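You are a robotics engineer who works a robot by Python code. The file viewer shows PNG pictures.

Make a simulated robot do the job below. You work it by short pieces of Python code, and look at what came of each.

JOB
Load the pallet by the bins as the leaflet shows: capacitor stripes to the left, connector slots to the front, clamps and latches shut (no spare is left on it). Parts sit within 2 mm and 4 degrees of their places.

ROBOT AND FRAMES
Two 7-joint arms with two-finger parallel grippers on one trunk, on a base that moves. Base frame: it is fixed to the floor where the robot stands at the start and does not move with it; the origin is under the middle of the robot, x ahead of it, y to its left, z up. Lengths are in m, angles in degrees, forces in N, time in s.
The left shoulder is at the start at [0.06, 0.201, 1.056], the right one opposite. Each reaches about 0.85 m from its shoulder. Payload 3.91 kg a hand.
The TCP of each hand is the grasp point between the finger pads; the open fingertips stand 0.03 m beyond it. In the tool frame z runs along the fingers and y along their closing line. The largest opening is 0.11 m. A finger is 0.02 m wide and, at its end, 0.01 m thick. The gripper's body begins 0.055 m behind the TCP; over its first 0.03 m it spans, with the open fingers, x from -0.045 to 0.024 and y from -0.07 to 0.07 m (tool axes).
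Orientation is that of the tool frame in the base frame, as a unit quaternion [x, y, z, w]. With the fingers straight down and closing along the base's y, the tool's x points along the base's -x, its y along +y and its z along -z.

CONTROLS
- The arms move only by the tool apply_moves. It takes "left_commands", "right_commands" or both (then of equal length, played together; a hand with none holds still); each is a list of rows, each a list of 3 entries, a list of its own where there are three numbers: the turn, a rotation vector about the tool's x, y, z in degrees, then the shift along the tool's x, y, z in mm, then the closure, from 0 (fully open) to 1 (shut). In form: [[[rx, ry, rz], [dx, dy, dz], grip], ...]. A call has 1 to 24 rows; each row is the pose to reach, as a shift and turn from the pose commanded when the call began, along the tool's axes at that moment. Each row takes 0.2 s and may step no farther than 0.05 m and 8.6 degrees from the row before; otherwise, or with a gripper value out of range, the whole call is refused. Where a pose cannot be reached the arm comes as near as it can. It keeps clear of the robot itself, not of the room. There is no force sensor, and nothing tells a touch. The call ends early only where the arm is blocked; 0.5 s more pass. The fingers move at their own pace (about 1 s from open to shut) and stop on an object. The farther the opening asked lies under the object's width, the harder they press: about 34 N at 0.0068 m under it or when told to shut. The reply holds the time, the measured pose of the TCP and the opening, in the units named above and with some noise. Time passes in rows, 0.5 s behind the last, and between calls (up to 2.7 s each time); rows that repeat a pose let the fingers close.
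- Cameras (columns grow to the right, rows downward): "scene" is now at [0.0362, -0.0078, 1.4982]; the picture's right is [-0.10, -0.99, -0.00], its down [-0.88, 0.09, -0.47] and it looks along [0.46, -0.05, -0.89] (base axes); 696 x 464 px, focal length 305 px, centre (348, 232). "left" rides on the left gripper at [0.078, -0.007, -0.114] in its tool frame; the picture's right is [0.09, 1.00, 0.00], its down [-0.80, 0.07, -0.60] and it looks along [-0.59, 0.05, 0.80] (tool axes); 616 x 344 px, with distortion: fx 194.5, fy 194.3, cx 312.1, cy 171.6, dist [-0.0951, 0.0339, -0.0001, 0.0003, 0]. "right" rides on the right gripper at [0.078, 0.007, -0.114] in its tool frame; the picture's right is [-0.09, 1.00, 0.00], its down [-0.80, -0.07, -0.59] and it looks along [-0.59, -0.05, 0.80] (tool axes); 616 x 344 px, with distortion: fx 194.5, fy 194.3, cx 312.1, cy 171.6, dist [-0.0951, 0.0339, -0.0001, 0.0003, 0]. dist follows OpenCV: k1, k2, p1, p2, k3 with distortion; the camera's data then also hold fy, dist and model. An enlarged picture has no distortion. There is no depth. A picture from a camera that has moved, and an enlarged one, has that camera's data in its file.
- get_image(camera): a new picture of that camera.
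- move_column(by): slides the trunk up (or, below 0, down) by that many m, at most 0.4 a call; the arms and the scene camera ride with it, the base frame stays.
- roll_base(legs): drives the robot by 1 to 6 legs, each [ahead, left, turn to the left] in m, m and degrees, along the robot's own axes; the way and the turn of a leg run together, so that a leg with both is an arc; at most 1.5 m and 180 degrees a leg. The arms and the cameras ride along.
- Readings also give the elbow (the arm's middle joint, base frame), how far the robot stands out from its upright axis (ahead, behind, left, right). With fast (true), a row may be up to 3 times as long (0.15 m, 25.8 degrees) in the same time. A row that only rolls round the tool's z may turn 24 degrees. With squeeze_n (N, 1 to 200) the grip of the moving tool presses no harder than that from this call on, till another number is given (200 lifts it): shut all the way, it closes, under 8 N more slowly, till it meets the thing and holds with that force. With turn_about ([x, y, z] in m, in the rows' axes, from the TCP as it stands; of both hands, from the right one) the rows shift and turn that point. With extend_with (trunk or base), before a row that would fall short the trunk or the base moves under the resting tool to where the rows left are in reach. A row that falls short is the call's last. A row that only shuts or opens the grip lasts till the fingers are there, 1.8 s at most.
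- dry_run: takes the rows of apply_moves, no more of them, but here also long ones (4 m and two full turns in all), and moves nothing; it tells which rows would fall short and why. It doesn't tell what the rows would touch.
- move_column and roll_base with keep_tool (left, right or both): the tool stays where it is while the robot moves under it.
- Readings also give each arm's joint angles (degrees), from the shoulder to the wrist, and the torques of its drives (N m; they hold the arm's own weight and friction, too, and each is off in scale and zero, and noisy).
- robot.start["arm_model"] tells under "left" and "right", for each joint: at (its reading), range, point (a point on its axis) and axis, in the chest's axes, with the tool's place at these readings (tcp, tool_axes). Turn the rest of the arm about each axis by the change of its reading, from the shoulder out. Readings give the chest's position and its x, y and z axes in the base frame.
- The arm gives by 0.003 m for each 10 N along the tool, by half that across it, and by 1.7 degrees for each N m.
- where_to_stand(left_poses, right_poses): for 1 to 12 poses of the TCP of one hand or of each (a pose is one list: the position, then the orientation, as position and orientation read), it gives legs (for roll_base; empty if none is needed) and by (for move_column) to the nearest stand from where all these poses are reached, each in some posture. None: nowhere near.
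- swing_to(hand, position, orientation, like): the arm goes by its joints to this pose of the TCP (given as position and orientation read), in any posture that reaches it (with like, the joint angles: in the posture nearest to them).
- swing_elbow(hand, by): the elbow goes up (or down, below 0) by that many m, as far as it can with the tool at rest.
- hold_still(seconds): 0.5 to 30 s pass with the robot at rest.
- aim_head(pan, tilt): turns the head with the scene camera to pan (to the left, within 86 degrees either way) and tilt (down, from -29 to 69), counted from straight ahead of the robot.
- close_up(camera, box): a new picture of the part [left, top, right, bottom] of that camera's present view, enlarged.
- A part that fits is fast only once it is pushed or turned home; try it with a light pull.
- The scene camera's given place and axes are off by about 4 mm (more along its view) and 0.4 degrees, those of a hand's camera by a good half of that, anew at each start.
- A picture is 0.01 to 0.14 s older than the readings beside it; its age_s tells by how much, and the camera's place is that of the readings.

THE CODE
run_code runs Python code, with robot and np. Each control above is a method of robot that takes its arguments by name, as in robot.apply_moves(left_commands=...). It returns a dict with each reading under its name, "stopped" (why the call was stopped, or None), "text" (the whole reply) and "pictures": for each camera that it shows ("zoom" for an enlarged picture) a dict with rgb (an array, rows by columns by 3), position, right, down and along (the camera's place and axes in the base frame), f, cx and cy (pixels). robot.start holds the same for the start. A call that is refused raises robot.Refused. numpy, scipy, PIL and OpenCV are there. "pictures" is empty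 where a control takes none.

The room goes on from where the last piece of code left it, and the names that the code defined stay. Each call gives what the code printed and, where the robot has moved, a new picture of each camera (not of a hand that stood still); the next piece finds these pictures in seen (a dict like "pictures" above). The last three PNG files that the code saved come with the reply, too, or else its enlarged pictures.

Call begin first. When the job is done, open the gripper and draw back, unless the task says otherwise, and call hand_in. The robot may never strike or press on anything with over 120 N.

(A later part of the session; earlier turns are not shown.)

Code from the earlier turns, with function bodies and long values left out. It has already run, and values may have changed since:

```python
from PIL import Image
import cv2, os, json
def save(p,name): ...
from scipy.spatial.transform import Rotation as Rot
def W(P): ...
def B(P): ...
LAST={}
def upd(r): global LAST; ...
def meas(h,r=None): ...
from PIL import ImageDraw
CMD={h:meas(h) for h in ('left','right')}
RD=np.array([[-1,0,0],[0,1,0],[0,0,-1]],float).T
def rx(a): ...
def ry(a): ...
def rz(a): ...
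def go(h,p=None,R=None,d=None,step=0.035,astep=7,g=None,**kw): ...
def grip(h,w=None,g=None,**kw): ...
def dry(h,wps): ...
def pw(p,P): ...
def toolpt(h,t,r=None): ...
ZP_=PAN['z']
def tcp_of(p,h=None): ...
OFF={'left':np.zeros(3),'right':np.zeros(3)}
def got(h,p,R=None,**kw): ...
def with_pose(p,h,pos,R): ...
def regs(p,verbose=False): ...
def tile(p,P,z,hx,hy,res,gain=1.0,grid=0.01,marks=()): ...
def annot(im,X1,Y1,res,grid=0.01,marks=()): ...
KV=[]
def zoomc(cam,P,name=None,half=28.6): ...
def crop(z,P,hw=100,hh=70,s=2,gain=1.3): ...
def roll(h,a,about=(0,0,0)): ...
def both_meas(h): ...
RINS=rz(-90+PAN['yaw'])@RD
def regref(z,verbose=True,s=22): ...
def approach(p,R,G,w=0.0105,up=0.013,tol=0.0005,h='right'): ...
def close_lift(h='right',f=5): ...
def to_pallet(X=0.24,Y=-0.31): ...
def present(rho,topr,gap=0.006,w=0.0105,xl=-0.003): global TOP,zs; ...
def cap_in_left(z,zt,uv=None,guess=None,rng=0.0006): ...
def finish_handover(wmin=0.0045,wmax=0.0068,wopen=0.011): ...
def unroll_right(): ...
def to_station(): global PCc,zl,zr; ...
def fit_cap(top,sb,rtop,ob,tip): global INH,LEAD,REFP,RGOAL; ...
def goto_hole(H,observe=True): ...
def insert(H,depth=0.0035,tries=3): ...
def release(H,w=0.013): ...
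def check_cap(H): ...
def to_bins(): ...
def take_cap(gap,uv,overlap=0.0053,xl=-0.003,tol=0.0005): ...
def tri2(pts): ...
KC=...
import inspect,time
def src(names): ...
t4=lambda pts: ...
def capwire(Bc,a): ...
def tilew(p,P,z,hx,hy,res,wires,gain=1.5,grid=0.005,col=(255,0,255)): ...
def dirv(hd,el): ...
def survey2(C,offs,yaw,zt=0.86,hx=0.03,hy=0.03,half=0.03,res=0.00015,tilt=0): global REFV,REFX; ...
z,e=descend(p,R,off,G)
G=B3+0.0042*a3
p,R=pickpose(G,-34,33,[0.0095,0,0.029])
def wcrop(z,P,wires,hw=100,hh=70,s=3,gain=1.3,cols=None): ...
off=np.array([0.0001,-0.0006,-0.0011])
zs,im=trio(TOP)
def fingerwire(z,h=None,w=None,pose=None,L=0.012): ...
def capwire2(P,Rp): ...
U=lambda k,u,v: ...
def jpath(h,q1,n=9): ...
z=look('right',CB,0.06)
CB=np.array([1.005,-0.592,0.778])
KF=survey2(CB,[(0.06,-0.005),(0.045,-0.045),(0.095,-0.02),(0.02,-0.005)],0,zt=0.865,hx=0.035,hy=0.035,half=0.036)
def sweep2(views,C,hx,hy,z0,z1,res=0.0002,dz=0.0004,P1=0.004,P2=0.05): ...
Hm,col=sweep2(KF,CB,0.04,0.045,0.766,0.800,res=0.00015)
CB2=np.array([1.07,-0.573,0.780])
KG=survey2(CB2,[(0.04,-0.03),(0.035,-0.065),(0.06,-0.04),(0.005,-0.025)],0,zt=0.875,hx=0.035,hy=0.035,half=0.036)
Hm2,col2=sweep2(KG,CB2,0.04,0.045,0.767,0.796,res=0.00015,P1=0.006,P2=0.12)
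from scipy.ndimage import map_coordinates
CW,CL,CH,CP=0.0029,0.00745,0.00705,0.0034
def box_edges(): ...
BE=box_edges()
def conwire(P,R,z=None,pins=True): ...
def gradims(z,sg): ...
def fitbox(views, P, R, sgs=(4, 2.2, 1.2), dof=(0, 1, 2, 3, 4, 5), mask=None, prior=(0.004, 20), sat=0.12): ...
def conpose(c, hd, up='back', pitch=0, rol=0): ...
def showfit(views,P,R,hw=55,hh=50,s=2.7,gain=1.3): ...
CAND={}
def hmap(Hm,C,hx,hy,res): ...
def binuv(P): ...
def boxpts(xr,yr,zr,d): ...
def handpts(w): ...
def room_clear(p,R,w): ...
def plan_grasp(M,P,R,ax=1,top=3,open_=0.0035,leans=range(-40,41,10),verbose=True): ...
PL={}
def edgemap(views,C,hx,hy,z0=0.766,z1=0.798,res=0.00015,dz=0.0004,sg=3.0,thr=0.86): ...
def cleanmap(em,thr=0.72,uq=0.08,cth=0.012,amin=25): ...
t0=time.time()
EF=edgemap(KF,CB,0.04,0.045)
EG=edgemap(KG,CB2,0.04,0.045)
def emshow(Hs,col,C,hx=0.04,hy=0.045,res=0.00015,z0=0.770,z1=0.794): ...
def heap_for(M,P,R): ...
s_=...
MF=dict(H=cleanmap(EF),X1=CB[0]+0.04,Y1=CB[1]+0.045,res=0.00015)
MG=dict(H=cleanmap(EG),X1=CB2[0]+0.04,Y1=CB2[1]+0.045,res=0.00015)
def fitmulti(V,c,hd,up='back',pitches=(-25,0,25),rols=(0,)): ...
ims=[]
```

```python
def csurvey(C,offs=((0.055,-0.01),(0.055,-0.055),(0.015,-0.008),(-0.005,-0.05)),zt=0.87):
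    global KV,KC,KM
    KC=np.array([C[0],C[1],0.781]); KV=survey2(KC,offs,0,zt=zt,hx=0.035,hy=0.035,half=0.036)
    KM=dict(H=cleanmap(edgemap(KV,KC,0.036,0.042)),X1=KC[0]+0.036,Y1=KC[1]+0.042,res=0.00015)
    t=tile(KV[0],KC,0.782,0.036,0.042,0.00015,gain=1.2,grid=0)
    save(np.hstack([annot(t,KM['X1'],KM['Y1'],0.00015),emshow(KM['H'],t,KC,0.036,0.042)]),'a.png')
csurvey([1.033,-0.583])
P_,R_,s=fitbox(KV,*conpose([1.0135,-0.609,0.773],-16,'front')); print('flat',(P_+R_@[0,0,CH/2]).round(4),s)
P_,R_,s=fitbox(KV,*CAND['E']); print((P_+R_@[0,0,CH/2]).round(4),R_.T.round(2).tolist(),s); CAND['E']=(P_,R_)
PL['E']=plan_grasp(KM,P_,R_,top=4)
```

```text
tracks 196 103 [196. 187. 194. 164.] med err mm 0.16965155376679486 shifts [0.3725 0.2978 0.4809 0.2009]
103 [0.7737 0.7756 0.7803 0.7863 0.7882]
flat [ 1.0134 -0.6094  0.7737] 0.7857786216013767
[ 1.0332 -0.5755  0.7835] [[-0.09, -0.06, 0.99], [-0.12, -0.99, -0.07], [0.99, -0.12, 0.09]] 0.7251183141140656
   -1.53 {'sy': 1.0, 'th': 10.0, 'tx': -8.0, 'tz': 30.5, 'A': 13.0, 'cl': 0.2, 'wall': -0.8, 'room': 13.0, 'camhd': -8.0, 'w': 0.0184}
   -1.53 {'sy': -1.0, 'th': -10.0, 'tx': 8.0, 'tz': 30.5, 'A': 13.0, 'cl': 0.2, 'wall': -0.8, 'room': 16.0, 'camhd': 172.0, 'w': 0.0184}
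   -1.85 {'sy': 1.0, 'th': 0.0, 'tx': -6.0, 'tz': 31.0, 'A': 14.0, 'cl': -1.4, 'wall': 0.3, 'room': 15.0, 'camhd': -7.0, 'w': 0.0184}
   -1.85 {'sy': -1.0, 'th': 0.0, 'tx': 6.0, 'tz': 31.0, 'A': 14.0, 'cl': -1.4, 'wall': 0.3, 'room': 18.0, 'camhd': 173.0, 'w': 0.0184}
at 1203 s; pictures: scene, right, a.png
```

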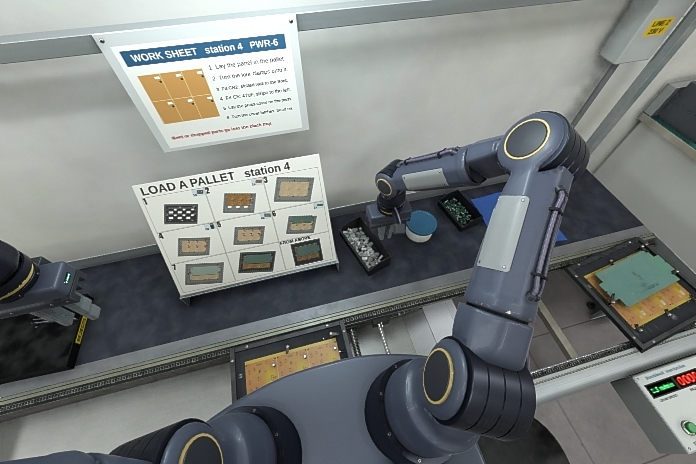

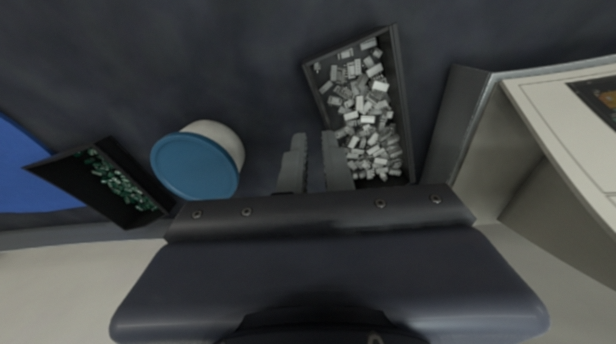

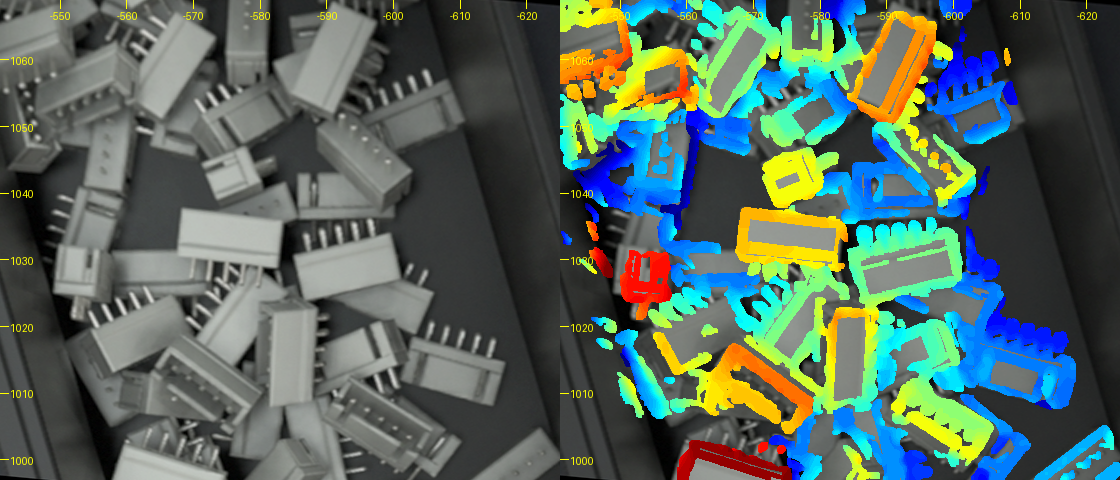

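```python
def plan_grasp(M,P,R,ax=1,top=3,open_=0.0028,leans=(-30,-20,-10,0,10,20,30),tws=(-10,0,10),sws=(-8,0,8),verbose=True,Amin=13,camhd=(90,270)):
    half=(CW,CL)[ax]; oth=(CL,CW)[ax]; H=heap_for(M,P,R); c=P+R@[0,0,CH/2]
    o=1-ax; a,b=np.meshgrid(np.linspace(-oth,oth,int(oth*4000)),np.linspace(-CH/2,CH/2,14)); face=a.ravel()[:,None]*R[:,o]+b.ravel()[:,None]*R[:,2]; dA=2*oth*CH*1e6/len(face)
    cs=np.array([[x,y,z_] for x in (-CW,CW) for y in (-CL,CL) for z_ in (-CH/2,CH/2)])@R.T
    out=[]; TX,TZ=np.meshgrid(np.arange(-0.016,0.0161,0.001),np.arange(0.025,0.0341,0.0005)); TX=TX.ravel(); TZ=TZ.ravel()
    for sy in (1,-1):
        y=sy*R[:,ax]; z0=np.array([0,0,-1.]); z0=z0-(z0@y)*y; z0/=np.linalg.norm(z0); R0=np.array([np.cross(y,z0),y,z0]).T
        hd=np.degrees(np.arctan2(R0[1,0],R0[0,0]))%360
        if not camhd[0]<=hd<=camhd[1]: continue
        for tw in tws:
          for sw in sws:
            for th in leans:
                Rt=R0@rz(tw)@rx(sw)@ry(th); hw=np.abs(cs@Rt[:,1]).max(); w=2*(0.5*hw+0.5*half)+open_
                if room_clear(c-Rt@[0,0,0.029],Rt,w)[1]<0.002: continue
                tip=boxpts((-0.01,0.01),(hw+0.0008,w/2+0.0105),(0.014,0.0305),0.001); tip=tip[(tip[:,2]>0.03)|(np.abs(tip[:,0])>0.0099)]; tip=np.vstack([tip,tip*[1,-1,1]])@Rt.T
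                A=np.inf
                for s in (1,-1):
                    ft=(face+s*half*y)@Rt; A=np.minimum(A,((np.abs(ft[None,:,0]+TX[:,None])<0.0098)&(ft[None,:,2]+TZ[:,None]<0.0302)).sum(1)*dA)
                k=np.where(A>=Amin)[0]
                if not len(k): continue
                ps=c-np.c_[TX[k],0*k,TZ[k]]@Rt.T; Q=ps[:,None]+tip[None]
                i=np.clip(((M['X1']-Q[...,0])/M['res']).astype(int),0,H.shape[0]-1); j=np.clip(((M['Y1']-Q[...,1])/M['res']).astype(int),0,H.shape[1]-1)
                cl=np.partition(Q[...,2]-H[i,j],3,axis=1)[:,3]; sc=np.minimum(cl*1000,2.0)+0.09*np.minimum(A[k],28)-0.004*abs(th)-0.05*(abs(tw)+abs(sw)); best=None
                for m in np.argsort(-sc)[:8]:
                    cw,cr=room_clear(ps[m],Rt,w); s2=sc[m]+min(cw*1000-1.5,0)+min(cr*1000-6,0)
                    if best is None or s2>best[0]: best=(s2,ps[m],Rt,dict(th=th,tw=tw,sw=sw,tx=TX[k[m]]*1000,tz=TZ[k[m]]*1000,A=A[k[m]],cl=cl[m]*1000,wall=cw*1000,room=cr*1000,camhd=hd,w=w*1000))
                out.append(best)
    out.sort(key=lambda x:-x[0])
    if verbose:
        for o_ in out[:top]: print('  ',round(o_[0],2),' '.join('%s=%.1f'%kv for kv in o_[3].items()))
    return out
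def showplan(pl,P,R,M=None,V=None):
    M=M or KM; V=V or KV; _,p,Rt,d=pl; w=d['w']/1000; c=P+R@[0,0,CH/2]; res=0.00015
    C=[M['X1']-0.036,M['Y1']-0.042,0]; t=tile(V[0],C,c[2]+0.002,0.036,0.042,res,gain=1.2,grid=0); out=[]
    for im in (annot(t,M['X1'],M['Y1'],res),emshow(M['H'],t,C,0.036,0.042)):
        I=Image.fromarray(im); D=ImageDraw.Draw(I)
        for s in (1,-1):
            Q=[p+Rt@np.array([x,s*y,0.0305]) for x,y in [(0.01,w/2),(0.01,w/2+0.0105),(-0.01,w/2+0.0105),(-0.01,w/2),(0.01,w/2)]]
            D.line([((M['Y1']-q[1])/res,(M['X1']-q[0])/res) for q in Q],fill=(255,0,255))
            for q in Q[:4]: D.text(((M['Y1']-q[1])/res,(M['X1']-q[0])/res),'%.0f'%(q[2]*1000),fill=(255,255,255))
        out.append(np.array(I))
    return np.hstack(out)
t0=time.time(); PL['E']=plan_grasp(KM,*CAND['E'],top=5); print(time.time()-t0)
save(showplan(PL['E'][0],*CAND['E']),'a.png')
```

```text
0.17 th=0.0 tw=10.0 sw=0.0 tx=5.0 tz=31.0 A=14.3 cl=-0.2 wall=1.0 room=17.1 camhd=173.1 w=18.2
   -0.28 th=10.0 tw=10.0 sw=0.0 tx=4.0 tz=31.0 A=13.8 cl=-1.0 wall=3.2 room=21.3 camhd=173.1 w=18.2
   -0.6 th=-10.0 tw=0.0 sw=0.0 tx=8.0 tz=30.5 A=14.1 cl=0.2 wall=-0.5 room=15.9 camhd=173.1 w=17.7
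   -1.12 th=0.0 tw=0.0 sw=0.0 tx=6.0 tz=30.5 A=18.6 cl=-1.9 wall=0.6 room=17.7 camhd=173.1 w=17.7
   -1.6 th=-10.0 tw=10.0 sw=0.0 tx=6.0 tz=31.0 A=13.8 cl=0.4 wall=-1.2 room=12.8 camhd=173.1 w=18.2
1.098541259765625
at 1203 s; pictures: a.png
```

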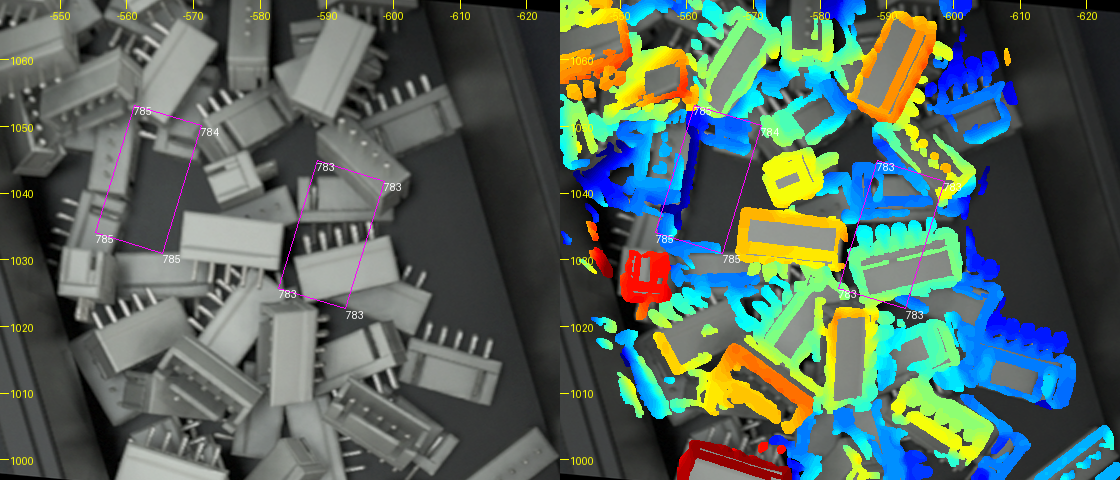

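```python
def descend2(p,R,off,G,ups=(0.007,0.004,0.002,0.0),h='right'):
    for up in ups:
        go(h,p+[0,0,up]-off,R,step=0.002); z=regref(zoomc(h,G-R[:,0]*0.008,half=36),False); e=tcp_of(z)[0]-p-[0,0,up]; print('up',up,'err',(e*1000).round(2),z['reg'])
        if e[2]>0.0013: go(h,d=[0,0,e[2]-0.0005]); print('held up'); return z,e+[0,0,up]
        if up>0: off=off+np.r_[0.6*e[:2],0]
    return z,e
def cgo(pl,P,R_):
    global p,R,G,off,z,e
    _,p,R,d=pl; G=P+R_@[0,0,CH/2]
    off,z=approach(p,R,G,w=d['w']/1000-0.0005); z,e=descend2(p,R,off,G)
    save(wcrop(z,G,conwire(P,R_,z)+fingerwire(z),170,110,2.5,cols=[(255,0,255)]*40),'a.png'); print(LAST['right_width'])
cgo(PL['E'][0],*CAND['E'])
```

```text
regref 60 73 rms 0.19 [-1.07 -0.1  -0.43]
regref 64 76 rms 0.195 [-1.5  -1.   -0.62]
regref 58 73 rms 0.205 [-0.92 -0.25 -0.72]
up 0.007 err [-0.52 -0.27 -0.26] 56
up 0.004 err [0.3  0.27 0.37] 53
up 0.002 err [ 0.1  -0.28  0.52] 51
up 0.0 err [-0.21  0.42  0.1 ] 41
0.0178
at 1212 s; pictures: scene, right, a.png
```

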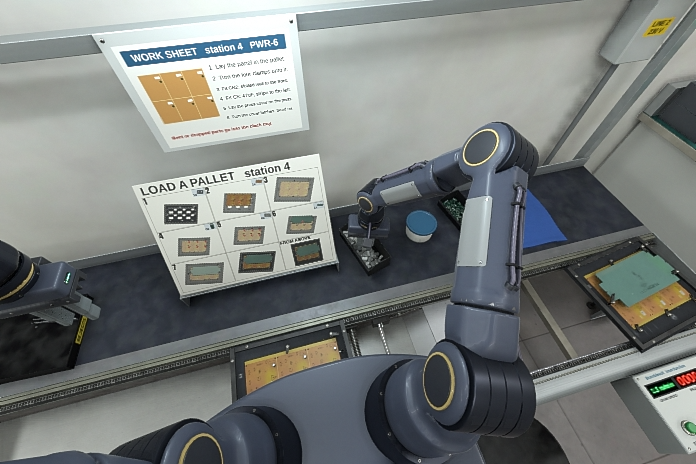

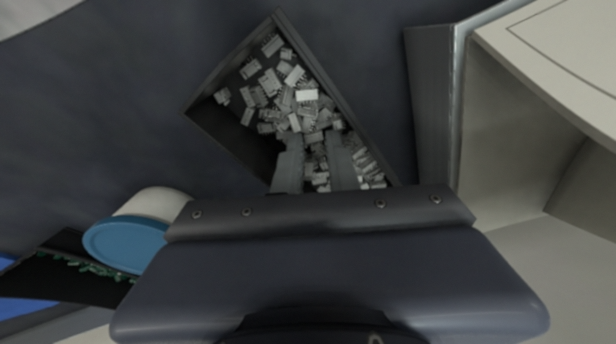

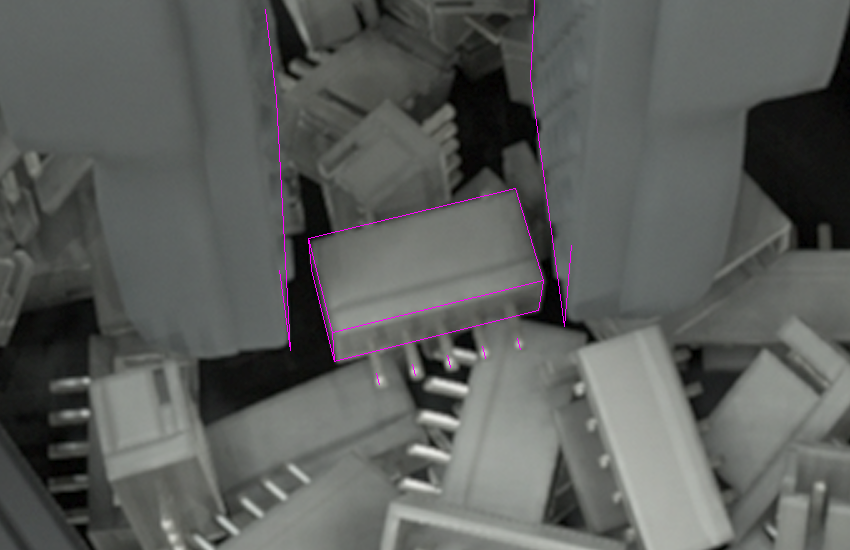

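```python
def deeper(ds=(0.0008,0.0016)):
    o=p-CMD['right'][0]
    for d in ds:
        go('right',p-o-[0,0,d],R); z=regref(zoomc('right',G-R[:,0]*0.008,half=36),False); e=tcp_of(z)[0]-p; print('deeper',d,(e*1000).round(2))
        if e[2]+d>0.0009: break
deeper(); z=close_lift()
```

```text
deeper 0.0008 [-0.62 -0.16 -0.45]
deeper 0.0016 [-0.81  0.13 -1.12]
w 0.0142 0.0141
0.0146
at 1217 s; pictures: scene, right, a.png
```

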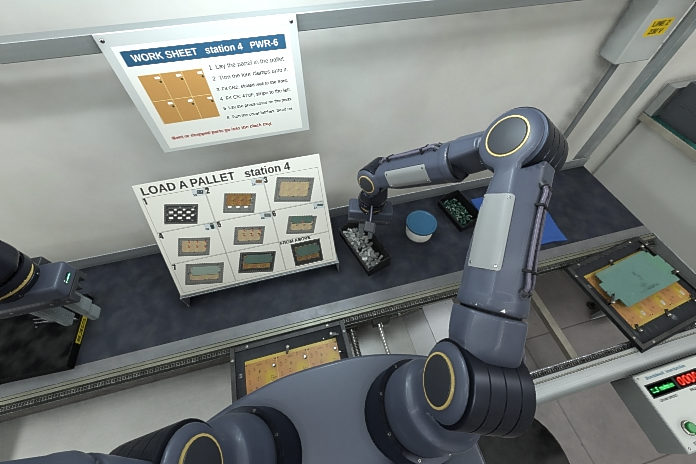

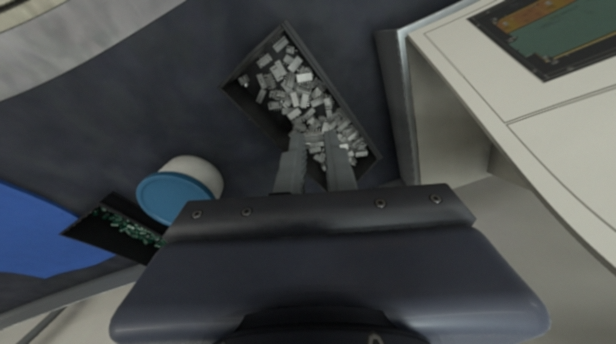

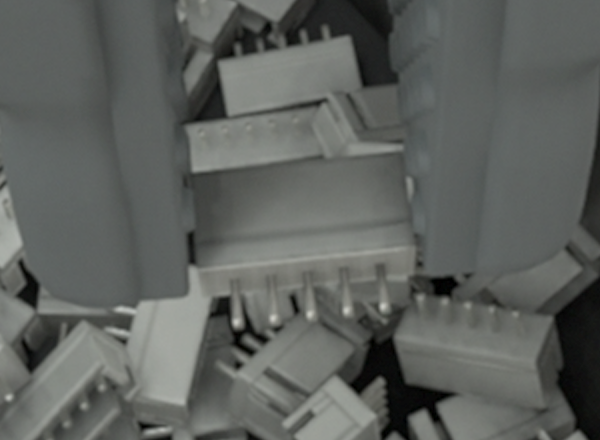

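```python
def fmask(poses):
    # poses: list of (p,R,w) of hands whose fingers may hide points
    def m(z,Pw):
        c=W(z['position']); ok=np.ones(len(Pw),bool)
        for p_,R_,w in poses:
            o=R_.T@(c-p_); D=(Pw-p_)@R_-o
            for s in (1,-1):
                lo=np.array([-0.0106,w/2-0.0001,-0.06]); hi=np.array([0.0106,w/2+0.013,0.0312]); o2=o*[1,s,1]; D2=D*[1,s,1]
                with np.errstate(divide='ignore',invalid='ignore'):
                    t1=(lo-o2)/D2; t2=(hi-o2)/D2
                tn=np.minimum(t1,t2).max(1); tf=np.maximum(t1,t2).min(1); ok&=~((tn<tf)&(tn<0.9985)&(tf>0))
        return ok
    return m
def toolframe(z): return with_pose(z,z['cam'],np.zeros(3),np.eye(3))
def inhand(h,Pt,Rt,dof=(0,1,2,4),prior=(0.0015,20),w=None):
    z=toolframe(zoomc(h,toolpt(h,Pt+Rt@[0,0,CH/2]))); w=w or LAST[h+'_width']+0.0006
    P_,R_,s=fitbox([z],Pt,Rt,dof=dof,mask=fmask([(np.zeros(3),np.eye(3),w)]),prior=prior,sgs=(6,3.5,2))
    print('in hand centre',((P_+R_@[0,0,CH/2])*1000).round(2),R_.T.round(2).tolist(),round(s,3)); return P_,R_,z
def squared(Rt,ax=1):
    # turn the part so that its axis ax lies along the tool's y
    a=Rt[:,ax]; t=np.array([0,np.sign(a[1]),0]); v=np.cross(a,t); n=np.linalg.norm(v)
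    return Rot.from_rotvec(v/max(n,1e-9)*np.arcsin(min(n,1))).as_matrix()@Rt
def guess_inhand(P,R_,dz=0.001,ax=1):
    Rt=squared(R.T@R_,ax); c=R.T@(P+R_@[0,0,CH/2]-p+[0,0,dz]); c[1]=0; return c-Rt@[0,0,CH/2],Rt
g0=guess_inhand(*CAND['E'])
to_pallet()
STG=np.array([0.675,-0.377,ZP_])
go('right',STG+[0,-0.04,0.16],rz(90)@RD); go('right',STG+[0,0,0.075])
PT,RT,zt=inhand('right',*g0); save(showfit([zt],PT,RT,110,80,3.5),'a.png')
```

```text
base [ 0.2397 -0.3088 -0.1   ] None
in hand centre [ 5.09 -0.12 29.87] [[0.01, -0.0, -1.0], [-0.0, -1.0, 0.0], [-1.0, 0.0, -0.01]] 0.538
at 1228 s; pictures: scene, right, left, a.png
```

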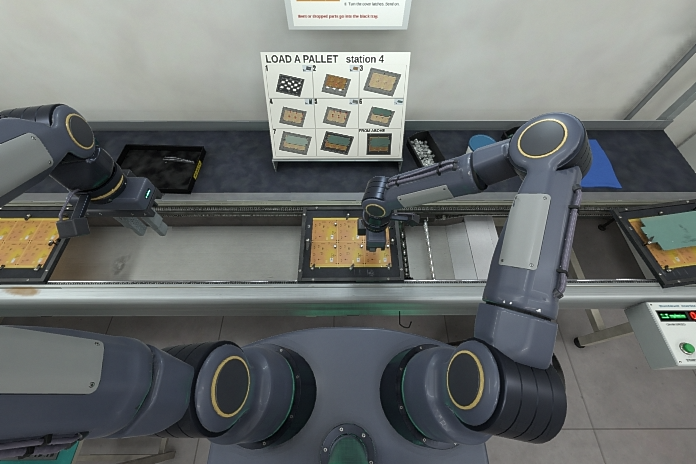

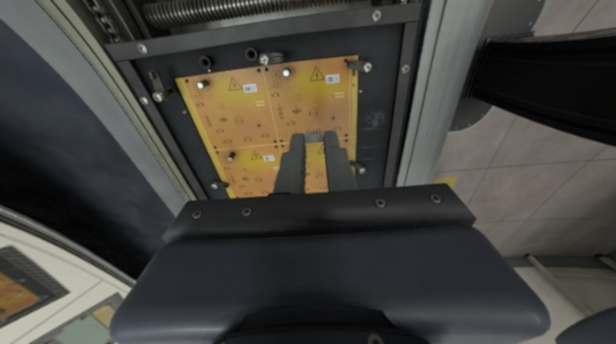

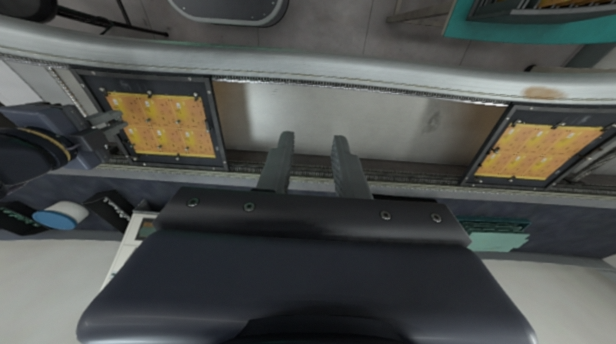

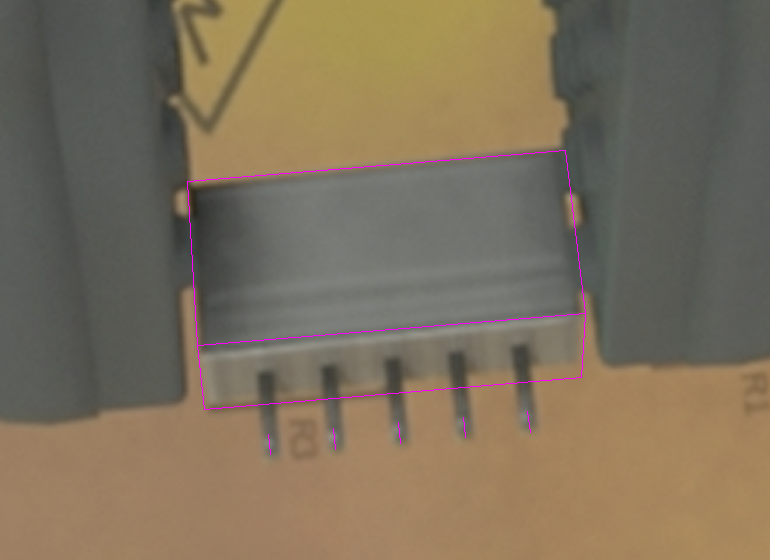

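```python
def rpose(P,half=36):
    z=regs(zoomc('right',P,half=half)); pt,Rt=tcp_of(z); OFF['right']=pt-CMD['right'][0]; return pt,Rt,z
def stage(PT,RT,Rw,S=None,wopen=0.0195):
    S=STG if S is None else S; Rh=Rw@RT.T; cs=np.array([[x,y,z_] for x in (-CW,CW) for y in (-CL,CL) for z_ in (-CH/2,CH/2)])@Rw.T
    c=S+[0,0,-cs[:,2].min()]; pg=c-Rh@(PT+RT@[0,0,CH/2]); OFF['right']=np.zeros(3)
    tz=min((pg+Rh@[x,y,0.0305])[2] for x in (-0.01,0.01) for y in (-0.019,0.019))-ZP_; print('lowest fingertip above panel',round(tz*1000,1))
    lift=max(0,0.0003-tz); go('right',pg+[0,0,0.025],Rh)
    for up in (0.010,0.003,0.0012,0.0002):
        got('right',pg+[0,0,up+lift],Rh,step=0.004); o=OFF['right'].copy(); pt,_,z=rpose(c+Rh[:,0]*0.01); print(up,((pt-pg)*1000).round(2),z['reg'])
        if up<0.002 and OFF['right'][2]-o[2]>0.0008: break
    grip('right',wopen,squeeze_n=30); upd(robot.hold_still(seconds=0.5)); go('right',d=[0,0,0.012],step=0.004); go('right',d=[0,0,0.035])
    return c-Rw@[0,0,CH/2],Rw
def lying(hd,up): return conpose([0,0,0],hd,up)[1]
PS,RS=stage(PT,RT,lying(-90,'back'))
c=PS+RS@[0,0,CH/2]; go('right',c+[0,0.03,0.075],rz(90)@RD); upd(robot.hold_still(seconds=0.5)); z1=regs(zoomc('right',c,half=36),True)
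roll('right',90); roll('right',90); go('right',c+[0,-0.02,0.065],rz(-90)@RD); upd(robot.hold_still(seconds=0.5)); z2=regs(zoomc('right',c,half=36),True)
PS,RS,s=fitbox([z1,z2],PS,RS); print((PS+RS@[0,0,CH/2]-[0,0,ZP_]).round(4),RS.T.round(3).tolist(),s); save(showfit([z1,z2],PS,RS,60,50,4),'a.png'); print(LAST['right_joint angles'])
```

```text
lowest fingertip above panel 2.2
0.01 [ 1.42  0.83 10.34] 9
0.003 [-1.09  0.77  3.75] 6
0.0012 [-0.19 -0.54  0.82] 7
0.0002 [-0.12 -0.6   0.82] 7
reg 9 0.021 [-0.15  0.51 -1.4 ] [-0.    0.01 -0.  ]
reg 10 0.019 [-0.18 -0.03 -0.3 ] [ 0.   -0.06  0.05]
[ 0.6747 -0.3767  0.0029] [[0.008, -0.0, 1.0], [1.0, 0.01, -0.008], [-0.01, 1.0, 0.0]] 0.7272658226458908
[-10.4, 58.2, 1.3, 104.6, -46.2, 29.4, 144.1]
at 1242 s; pictures: scene, right, a.png
```

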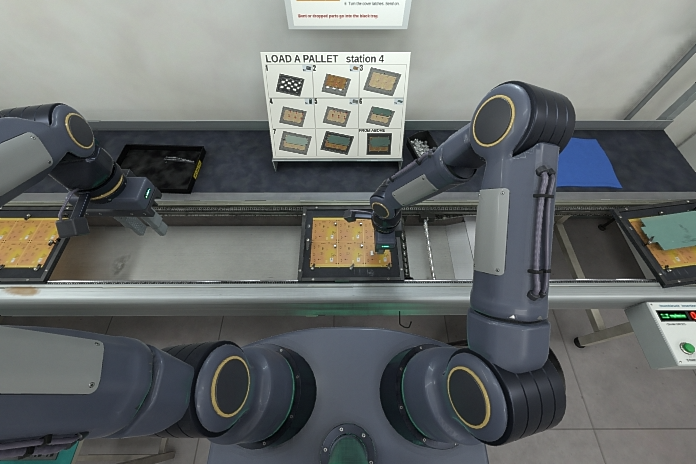

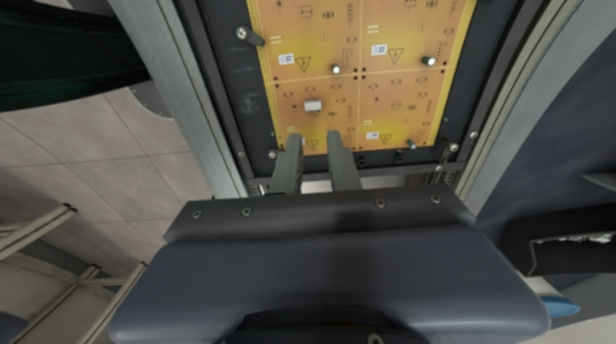

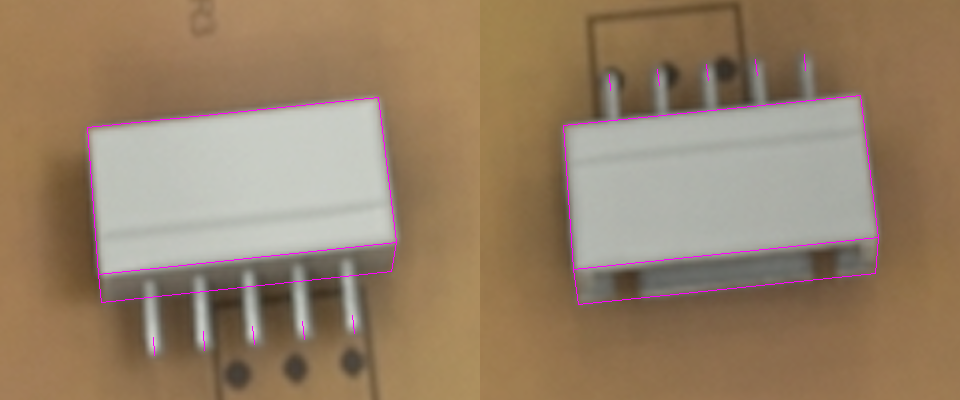

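```python
def repick(PS,RS,h0=0.0028):
    global PT,RT
    x=RS[:,2].copy(); x[2]=0; x/=np.linalg.norm(x); zt_=np.array([0,0,-1.]); Rh=np.array([x,np.cross(zt_,x),zt_]).T
    pg=PS+x*(h0-0.010); pg[2]=ZP_+0.0315; c=PS+RS@[0,0,CH/2]
    grip('right',0.019,squeeze_n=30); rpose(c); got('right',pg+[0,0,0.012],Rh,step=0.01); rpose(c)
    got('right',pg+[0,0,0.003],Rh,step=0.004); rpose(c)
    for it in range(5):
        got('right',pg,Rh,step=0.002); pt,Rt,z=rpose(c); e=pt-pg; print((e*1000).round(2),z['reg'])
        if abs(e@x)<0.0003 and abs(e[2])<0.0006 and np.linalg.norm(e)<0.0009: break
    grip('right',0.0,squeeze_n=5); upd(robot.hold_still(seconds=0.5)); w=LAST['right_width']; pt,Rt,z=rpose(c)
    P_,R_,s=fitbox([z],PS,RS,dof=(0,1,5),mask=fmask([(pt,Rt,0.0148)]),sgs=(4,2)); PT=Rt.T@(P_-pt); RT=Rt.T@R_; print('w',w,'origin in hand',(PT*1000).round(2),round(s,2))
    if not 0.0135<w<0.0153: raise RuntimeError('grip')
    go('right',d=[0,0,0.01],step=0.004); go('right',d=[0,0,0.04])
    P2,R2,zt=inhand('right',PT,RT,dof=(0,1,4),prior=(0.001,10)); save(showfit([zt],P2,R2,110,70,3),'a.png'); PT,RT=P2,R2
repick(PS,RS)
R_r=rx(45)@rz(-90)@RD; HC=np.array([0.70,-0.31,0.93])
print(dry('right',[(HC+[0,-0.07,0.02],R_r),(HC-R_r@PT,R_r)]))
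R_lb=rx(-45)@rz(180)@RD
print(dry('left',[([0.68,-0.10,1.04],RINS),([0.70,-0.16,1.04],rx(-45)@rz(-135)@RD),(HC+[0,0.09,0.09],R_lb),(HC+[0,0.02,0.02],R_lb)]))
```

```text
[-0.18  0.18 -0.71] 6
[-0.05  0.26 -0.67] 6
[ 0.75 -0.15  0.8 ] 7
[-0.3   0.34  0.31] 6
[ 0.28 -0.15  0.56] 7
w 0.0144 origin in hand [ 7.41 -0.05 28.91] 0.74
in hand centre [10.71  0.02 28.92] [[0.14, 0.01, -0.99], [0.0, 1.0, 0.01], [0.99, -0.0, 0.14]] 0.613
every row is in reach
every row is in reach
at 1251 s; pictures: scene, right, a.png
```

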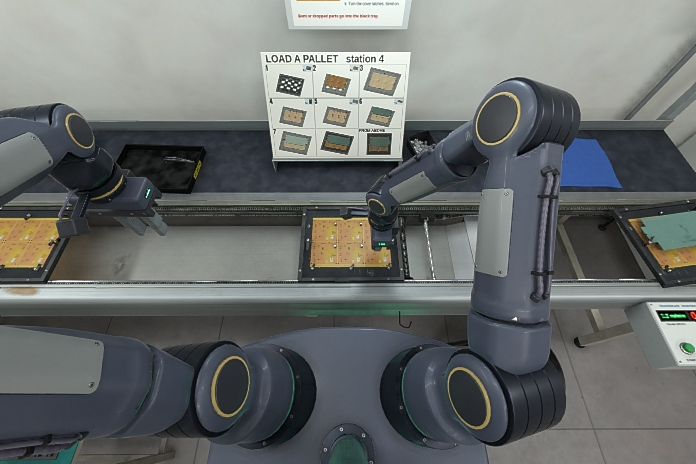

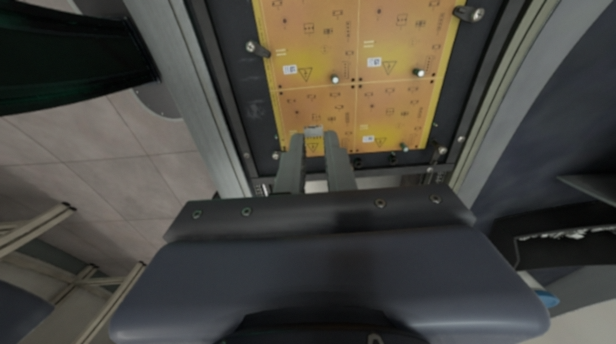

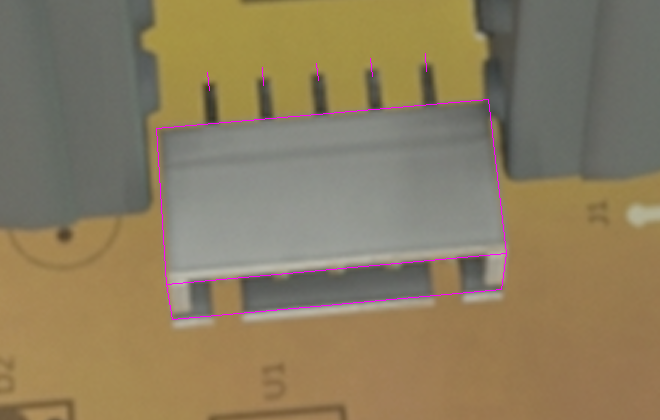

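```python
BE_box=box_edges(); TW=0.0007
def full_edges():
    E=list(BE_box); Z=np.array([0,0,1.]); F=np.array([-1.,0,0]); A=np.array
    E.append((A([CW-TW,-CL+TW,CH]),A([CW-TW,CL-TW,CH]),Z,Z)); E.append((A([-CW+TW,-0.0043,CH]),A([-CW+TW,0.0043,CH]),Z,Z))
    for s in (1,-1):
        E.append((A([-CW+0.0015,s*(CL-TW),CH]),A([CW-TW,s*(CL-TW),CH]),Z,Z))
        for y in (0.0043,0.0055): E.append((A([-CW,s*y,0.002]),A([-CW,s*y,CH]),F,F))
    return E
BE_full=full_edges()
def usefull(f):
    global BE; BE=BE_full if f else BE_box
usefull(True)
RLp=np.array([[0,1,0],[1,0,0],[0,0,-1.]]).T; XL=-0.009
def left_for(P,R_,gap): 
    Rl=R_@RLp.T; return P-Rl@[XL,-0.00015,0.0305+gap+CH],Rl
def cviews(P,R_):
    c=P+R_@[0,0,CH/2]; return [cmdpose2(zoomc(h,c)) for h in ('left','right')]+[zoomc('scene',c,half=38.6)]
def cmdpose2(z):
    h=z['cam']; pt,Rt=tcp_of(z); return with_pose(z,h,0.2*pt+0.2*meas(h)[0]+0.6*CMD[h][0],Rt)
def cshow(zs,P,R_):
    ws=fingerwire2(zs[0])+fingerwire2(zs[1]); c=P+R_@[0,0,CH/2]; out=[]
    for z in zs[:2]:
        cw=conwire(P,R_,z); out.append(wcrop(z,c,ws+cw,95,85,2.3,cols=[(255,255,0)]*2+[(0,255,255)]*2+[(255,0,255)]*len(cw)))
    return np.hstack(out+[crop(zs[2],c,60,56,3.5)[:out[0].shape[0]]])
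def fingerwire2(z):
    h=z['cam']; pt,Rt=tcp_of(z); w=LAST[h+'_width']
    return [[pt+Rt@np.array([x,s*(w/2+0.001),zz]) for x,zz in [(0.01,0.02),(0.01,0.0305),(-0.01,0.0305),(-0.01,0.02)]] for s in (1,-1)]
def cpresent(up):
    global PW,RWc,zs
    go('right',HC+[0,-0.07,0.02],R_r); go('right',HC-R_r@PT)
    pr,Rr=both_meas('right'); PW=pr+Rr@PT; RWc=Rr@RT; pl,Rl=left_for(PW,RWc,0.006)
    if up=='back': go('left',[0.68,-0.10,1.04],RINS); go('left',[0.70,-0.16,1.04],rx(-45)@rz(-135)@RD)
    grip('left',0.0105,squeeze_n=30)
    go('left',pl-Rl[:,2]*0.10,Rl); go('left',pl-Rl[:,2]*0.02); go('left',pl,step=0.006); upd(robot.hold_still(seconds=0.5))
    zs=cviews(PW,RWc); save(cshow(zs,PW,RWc),'a.png'); print(LAST['left_joint angles'],LAST['right_joint angles'])
PT=np.array([0.0074,0,0.0289]); RT=np.array([[0,0,-1],[0,1,0],[1,0,0.]]).T
cpresent('back')
```

```text
[31.7, 57.9, 49.8, 102.9, -28.8, 33.8, -155.4] [29.7, 56.7, 44.0, 104.5, -21.1, 30.1, 106.6]
at 1266 s; pictures: scene, right, left, a.png
```

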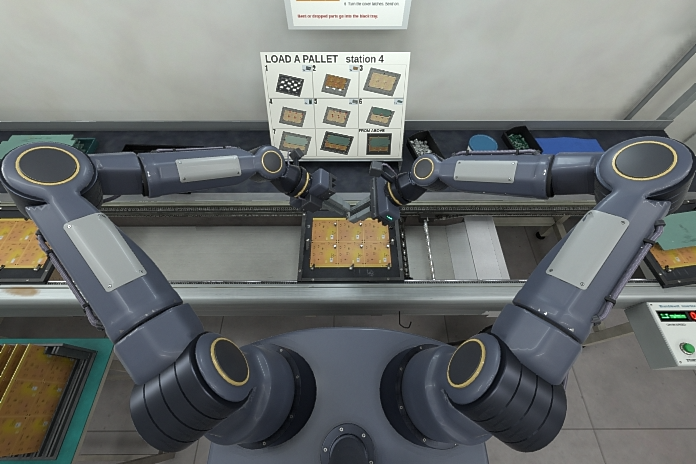

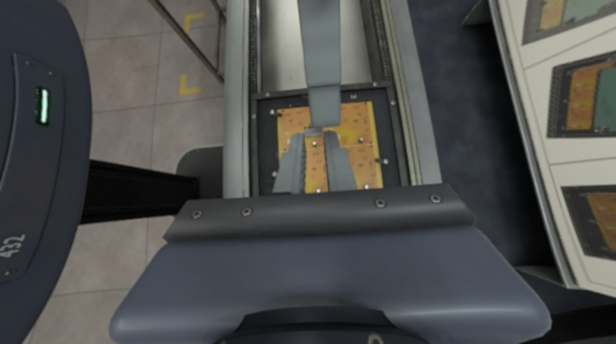

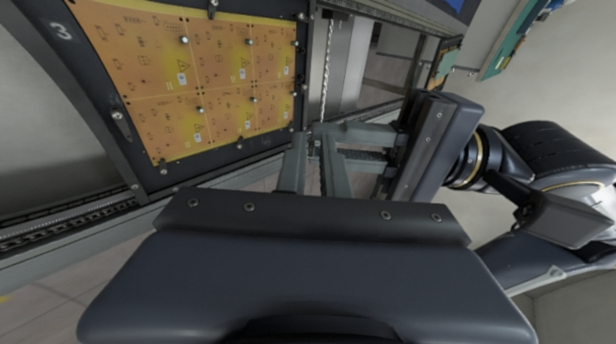

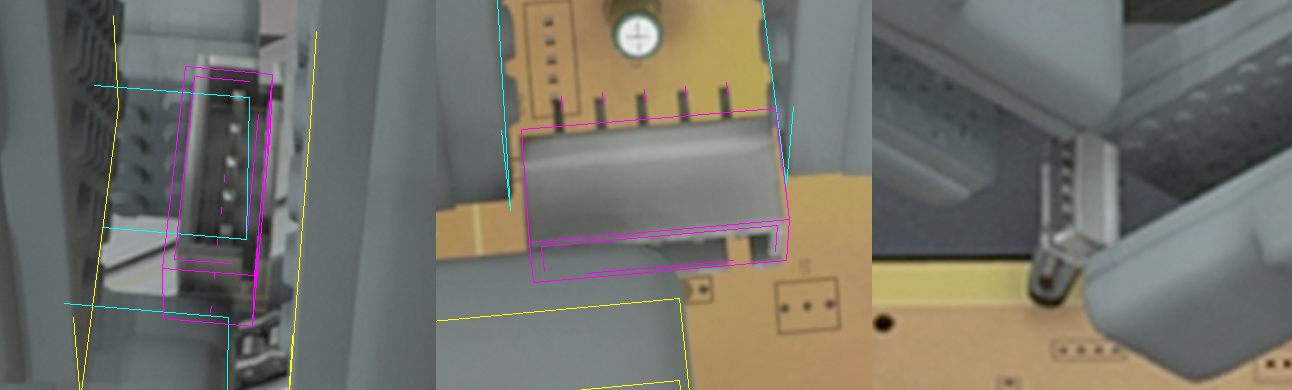

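```python
def fit_left(z,P,R_,dof=(0,1),sgs=(6,3.5,2),others=True,prior=(0.002,10)):
    pt,Rt=tcp_of(z); zt=toolframe(z); ms=[(np.zeros(3),np.eye(3),LAST['left_width']+0.0004)]
    if others: pr,Rr=CMD['right']; ms.append((Rt.T@(pr-pt),Rt.T@Rr,LAST['right_width']+0.0008))
    P_,R2,s=fitbox([zt],P,R_,dof=dof,mask=fmask(ms),prior=prior,sgs=sgs)
    print('left: top centre',((P_+R2[:,2]*CH)*1000).round(2),np.degrees(Rot.from_matrix(R2@RLp.T).as_rotvec()).round(1),round(s,2)); return P_,R2,zt
zt=toolframe(zs[1]); pl,Rl=CMD['left']; pr,Rr=CMD['right']
P2,R2,s=fitbox([zt],PT,RT,dof=(0,1,4),mask=fmask([(np.zeros(3),np.eye(3),0.015),(Rr.T@(pl-pr),Rr.T@Rl,0.0105)]),prior=(0.001,10),sgs=(4,2)); print((P2*1000).round(2),R2.T.round(2),s)
PLt,RLt,zl_=fit_left(zs[0],np.array([XL-0.0003,-0.0007,0.0358+CH]),RLp,dof=(0,1,3,5))
save(np.hstack([showfit([zl_],PLt,RLt,70,85,3.5),showfit([zt],P2,R2,85,85,3.5)]),'a.png')
```

```text
[ 7.29 -0.02 28.69] [[ 0.06  0.   -1.  ]
 [ 0.    1.    0.  ]
 [ 1.    0.    0.06]] 0.6066646140215376
left: top centre [-8.59 -1.71 35.81] [ 3.8 -0.1  2. ] 0.66
at 1266 s; pictures: a.png
```

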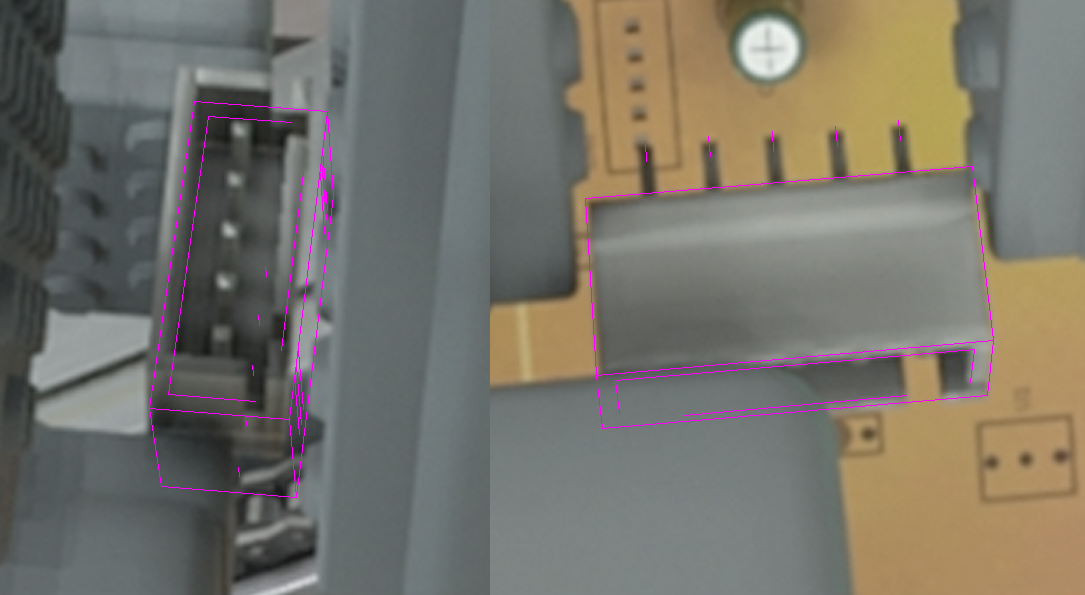

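```python
def fit_left(z,P,R_,dof=(0,1),others=True,rng=0.002,verbose=True):
    pt,Rt=tcp_of(z); zt=toolframe(z); ms=[(np.zeros(3),np.eye(3),LAST['left_width']+0.0004)]
    if others: pr,Rr=CMD['right']; pl,Rl=CMD['left']; ms.append((Rl.T@(pr-pl),Rl.T@Rr,LAST['right_width']+0.0008))
    m=fmask(ms); gradims(zt,2)
    rs=[fitbox([zt],P+[a,b,0],R_,dof=(0,1),mask=m,prior=(0.004,10),sgs=(2,)) for a in np.arange(-rng,rng+1e-6,0.0005) for b in np.arange(-rng/2,rng/2+1e-6,0.0005)]
    P_,R2,s=max(rs,key=lambda r:r[2]-0.01*np.sum((r[0]-P)**2)/0.002**2)
    P_,R2,s=fitbox([zt],P_,R2,dof=dof,mask=m,prior=(0.002,5),sgs=(2,1.4))
    if verbose: print('left: top centre',((P_+R2[:,2]*CH)*1000).round(2),np.degrees(Rot.from_matrix(R2@RLp.T).as_rotvec()).round(1),round(s,2))
    return P_,R2,zt
PLt,RLt,zl_=fit_left(zs[0],np.array([XL-0.0003,-0.0007,0.0358+CH]),RLp)
save(showfit([zl_],PLt,RLt,70,85,3),'a.png')
```

```text
left: top centre [-9.12 -1.13 35.8 ] [0. 0. 0.] 0.67
at 1266 s; pictures: a.png
```

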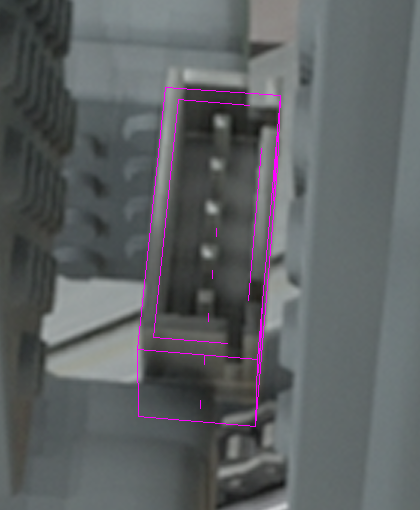

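```python
def rimscore(zt,P,R_,g,m):
    c=CW-TW/2; l=CL-TW/2; t=np.linspace(-1,1,9); S=[]
    def val(Q): uv=pw(zt,P+Q@R_.T); return map_coordinates(g,[uv[:,1],uv[:,0]],order=1)
    for Q,n in ((np.c_[0*t+c,t*0.006,0*t+CH],[-1,0,0]),(np.c_[0*t-c,t*0.004,0*t+CH],[1,0,0]),(np.c_[t*0.0012+0.0005,0*t+l,0*t+CH],[0,-1,0]),(np.c_[t*0.0012+0.0005,0*t-l,0*t+CH],[0,1,0])):
        ok=m(zt,P+Q@R_.T); n=np.array(n)*0.0007; a=val(Q); S.append((np.clip(a-val(Q+n),-0.4,0.4)*ok).mean()+0.4*(np.clip(a-val(Q-n),-0.3,0.3)*ok).mean())
    Q=np.array([[0,k*0.0025,0.0065] for k in range(-2,3)]); a=val(Q); S.append(2*np.clip(a-np.mean([val(Q+o) for o in ([0.0007,0,0],[-0.0007,0,0],[0,-0.0008,0])],0),-0.4,0.4).mean())
    return sum(S)
def fit_left(z,P,R_,dof=(0,1),others=True,rng=0.0024,verbose=True):
    zt=toolframe(z); ms=[(np.zeros(3),np.eye(3),LAST['left_width']+0.0004)]
    if others: pr,Rr=CMD['right']; pl,Rl=CMD['left']; ms.append((Rl.T@(pr-pl),Rl.T@Rr,LAST['right_width']+0.0008))
    m=fmask(ms); g=cv2.GaussianBlur(np.log(z['rgb'].astype(np.float32).mean(-1)+15),(0,0),1.0)
    s0,a,b=max((rimscore(zt,P+[a,b,0],R_,g,m),a,b) for a in np.arange(-rng,rng+1e-6,0.0002) for b in np.arange(-rng*0.6,rng*0.6+1e-6,0.0002))
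    P_,R2,s=fitbox([zt],P+[a,b,0],R_,dof=dof,mask=m,prior=(0.0004,5),sgs=(1.4,))
    if verbose: print('left: top centre',((P_+R2[:,2]*CH)*1000).round(2),np.degrees(Rot.from_matrix(R2@RLp.T).as_rotvec()).round(1),round(s0,2),round(s,2))
    return P_,R2,zt
t0=time.time(); PLt,RLt,zl_=fit_left(zs[0],np.array([XL-0.0003,-0.0007,0.0358+CH]),RLp); print(time.time()-t0)
save(showfit([zl_],PLt,RLt,70,85,3),'a.png')
```

```text
left: top centre [-10.38  -1.09  35.8 ] [0. 0. 0.] 2.39 0.67
1.5266969203948975
at 1266 s; pictures: a.png
```

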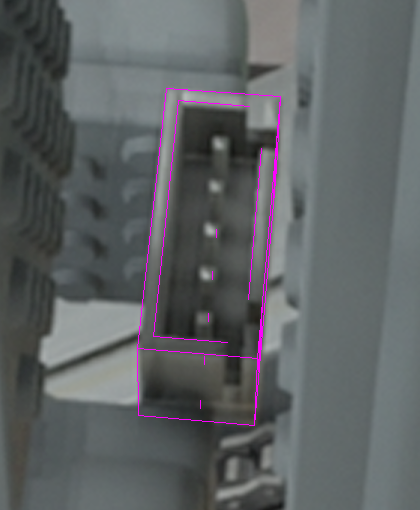

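```python
def fbox(pose,w):
    pt,Rt=pose; out=[]
    for s in (1,-1):
        y=s*(w/2+0.001)
        out.append([pt+Rt@np.array([x,y,zz]) for x,zz in [(0.01,0.02),(0.01,0.0305),(-0.01,0.0305),(-0.01,0.02)]])
    return out
c=PW+RWc@[0,0,CH/2]; zh=zoomc('scene',c,half=25)
cw=conwire(PW,RWc,zh)
save(np.hstack([wcrop(zh,c,fbox(CMD['left'],0.0105)+fbox(CMD['right'],0.0144)+cw,100,130,3,cols=[(255,255,0)]*2+[(0,255,255)]*2+[(255,0,255)]*len(cw)),crop(zh,c,100,130,3)]),'a.png')
print(np.linalg.norm(B(c)-zh['position'])/zh['f']/3*1000, W(zh['right']),W(zh['along']))
```

```text
0.09017431743134846 [ 0.0026 -1.      0.0014] [ 0.501   0.     -0.8655]
at 1266 s; pictures: a.png
```

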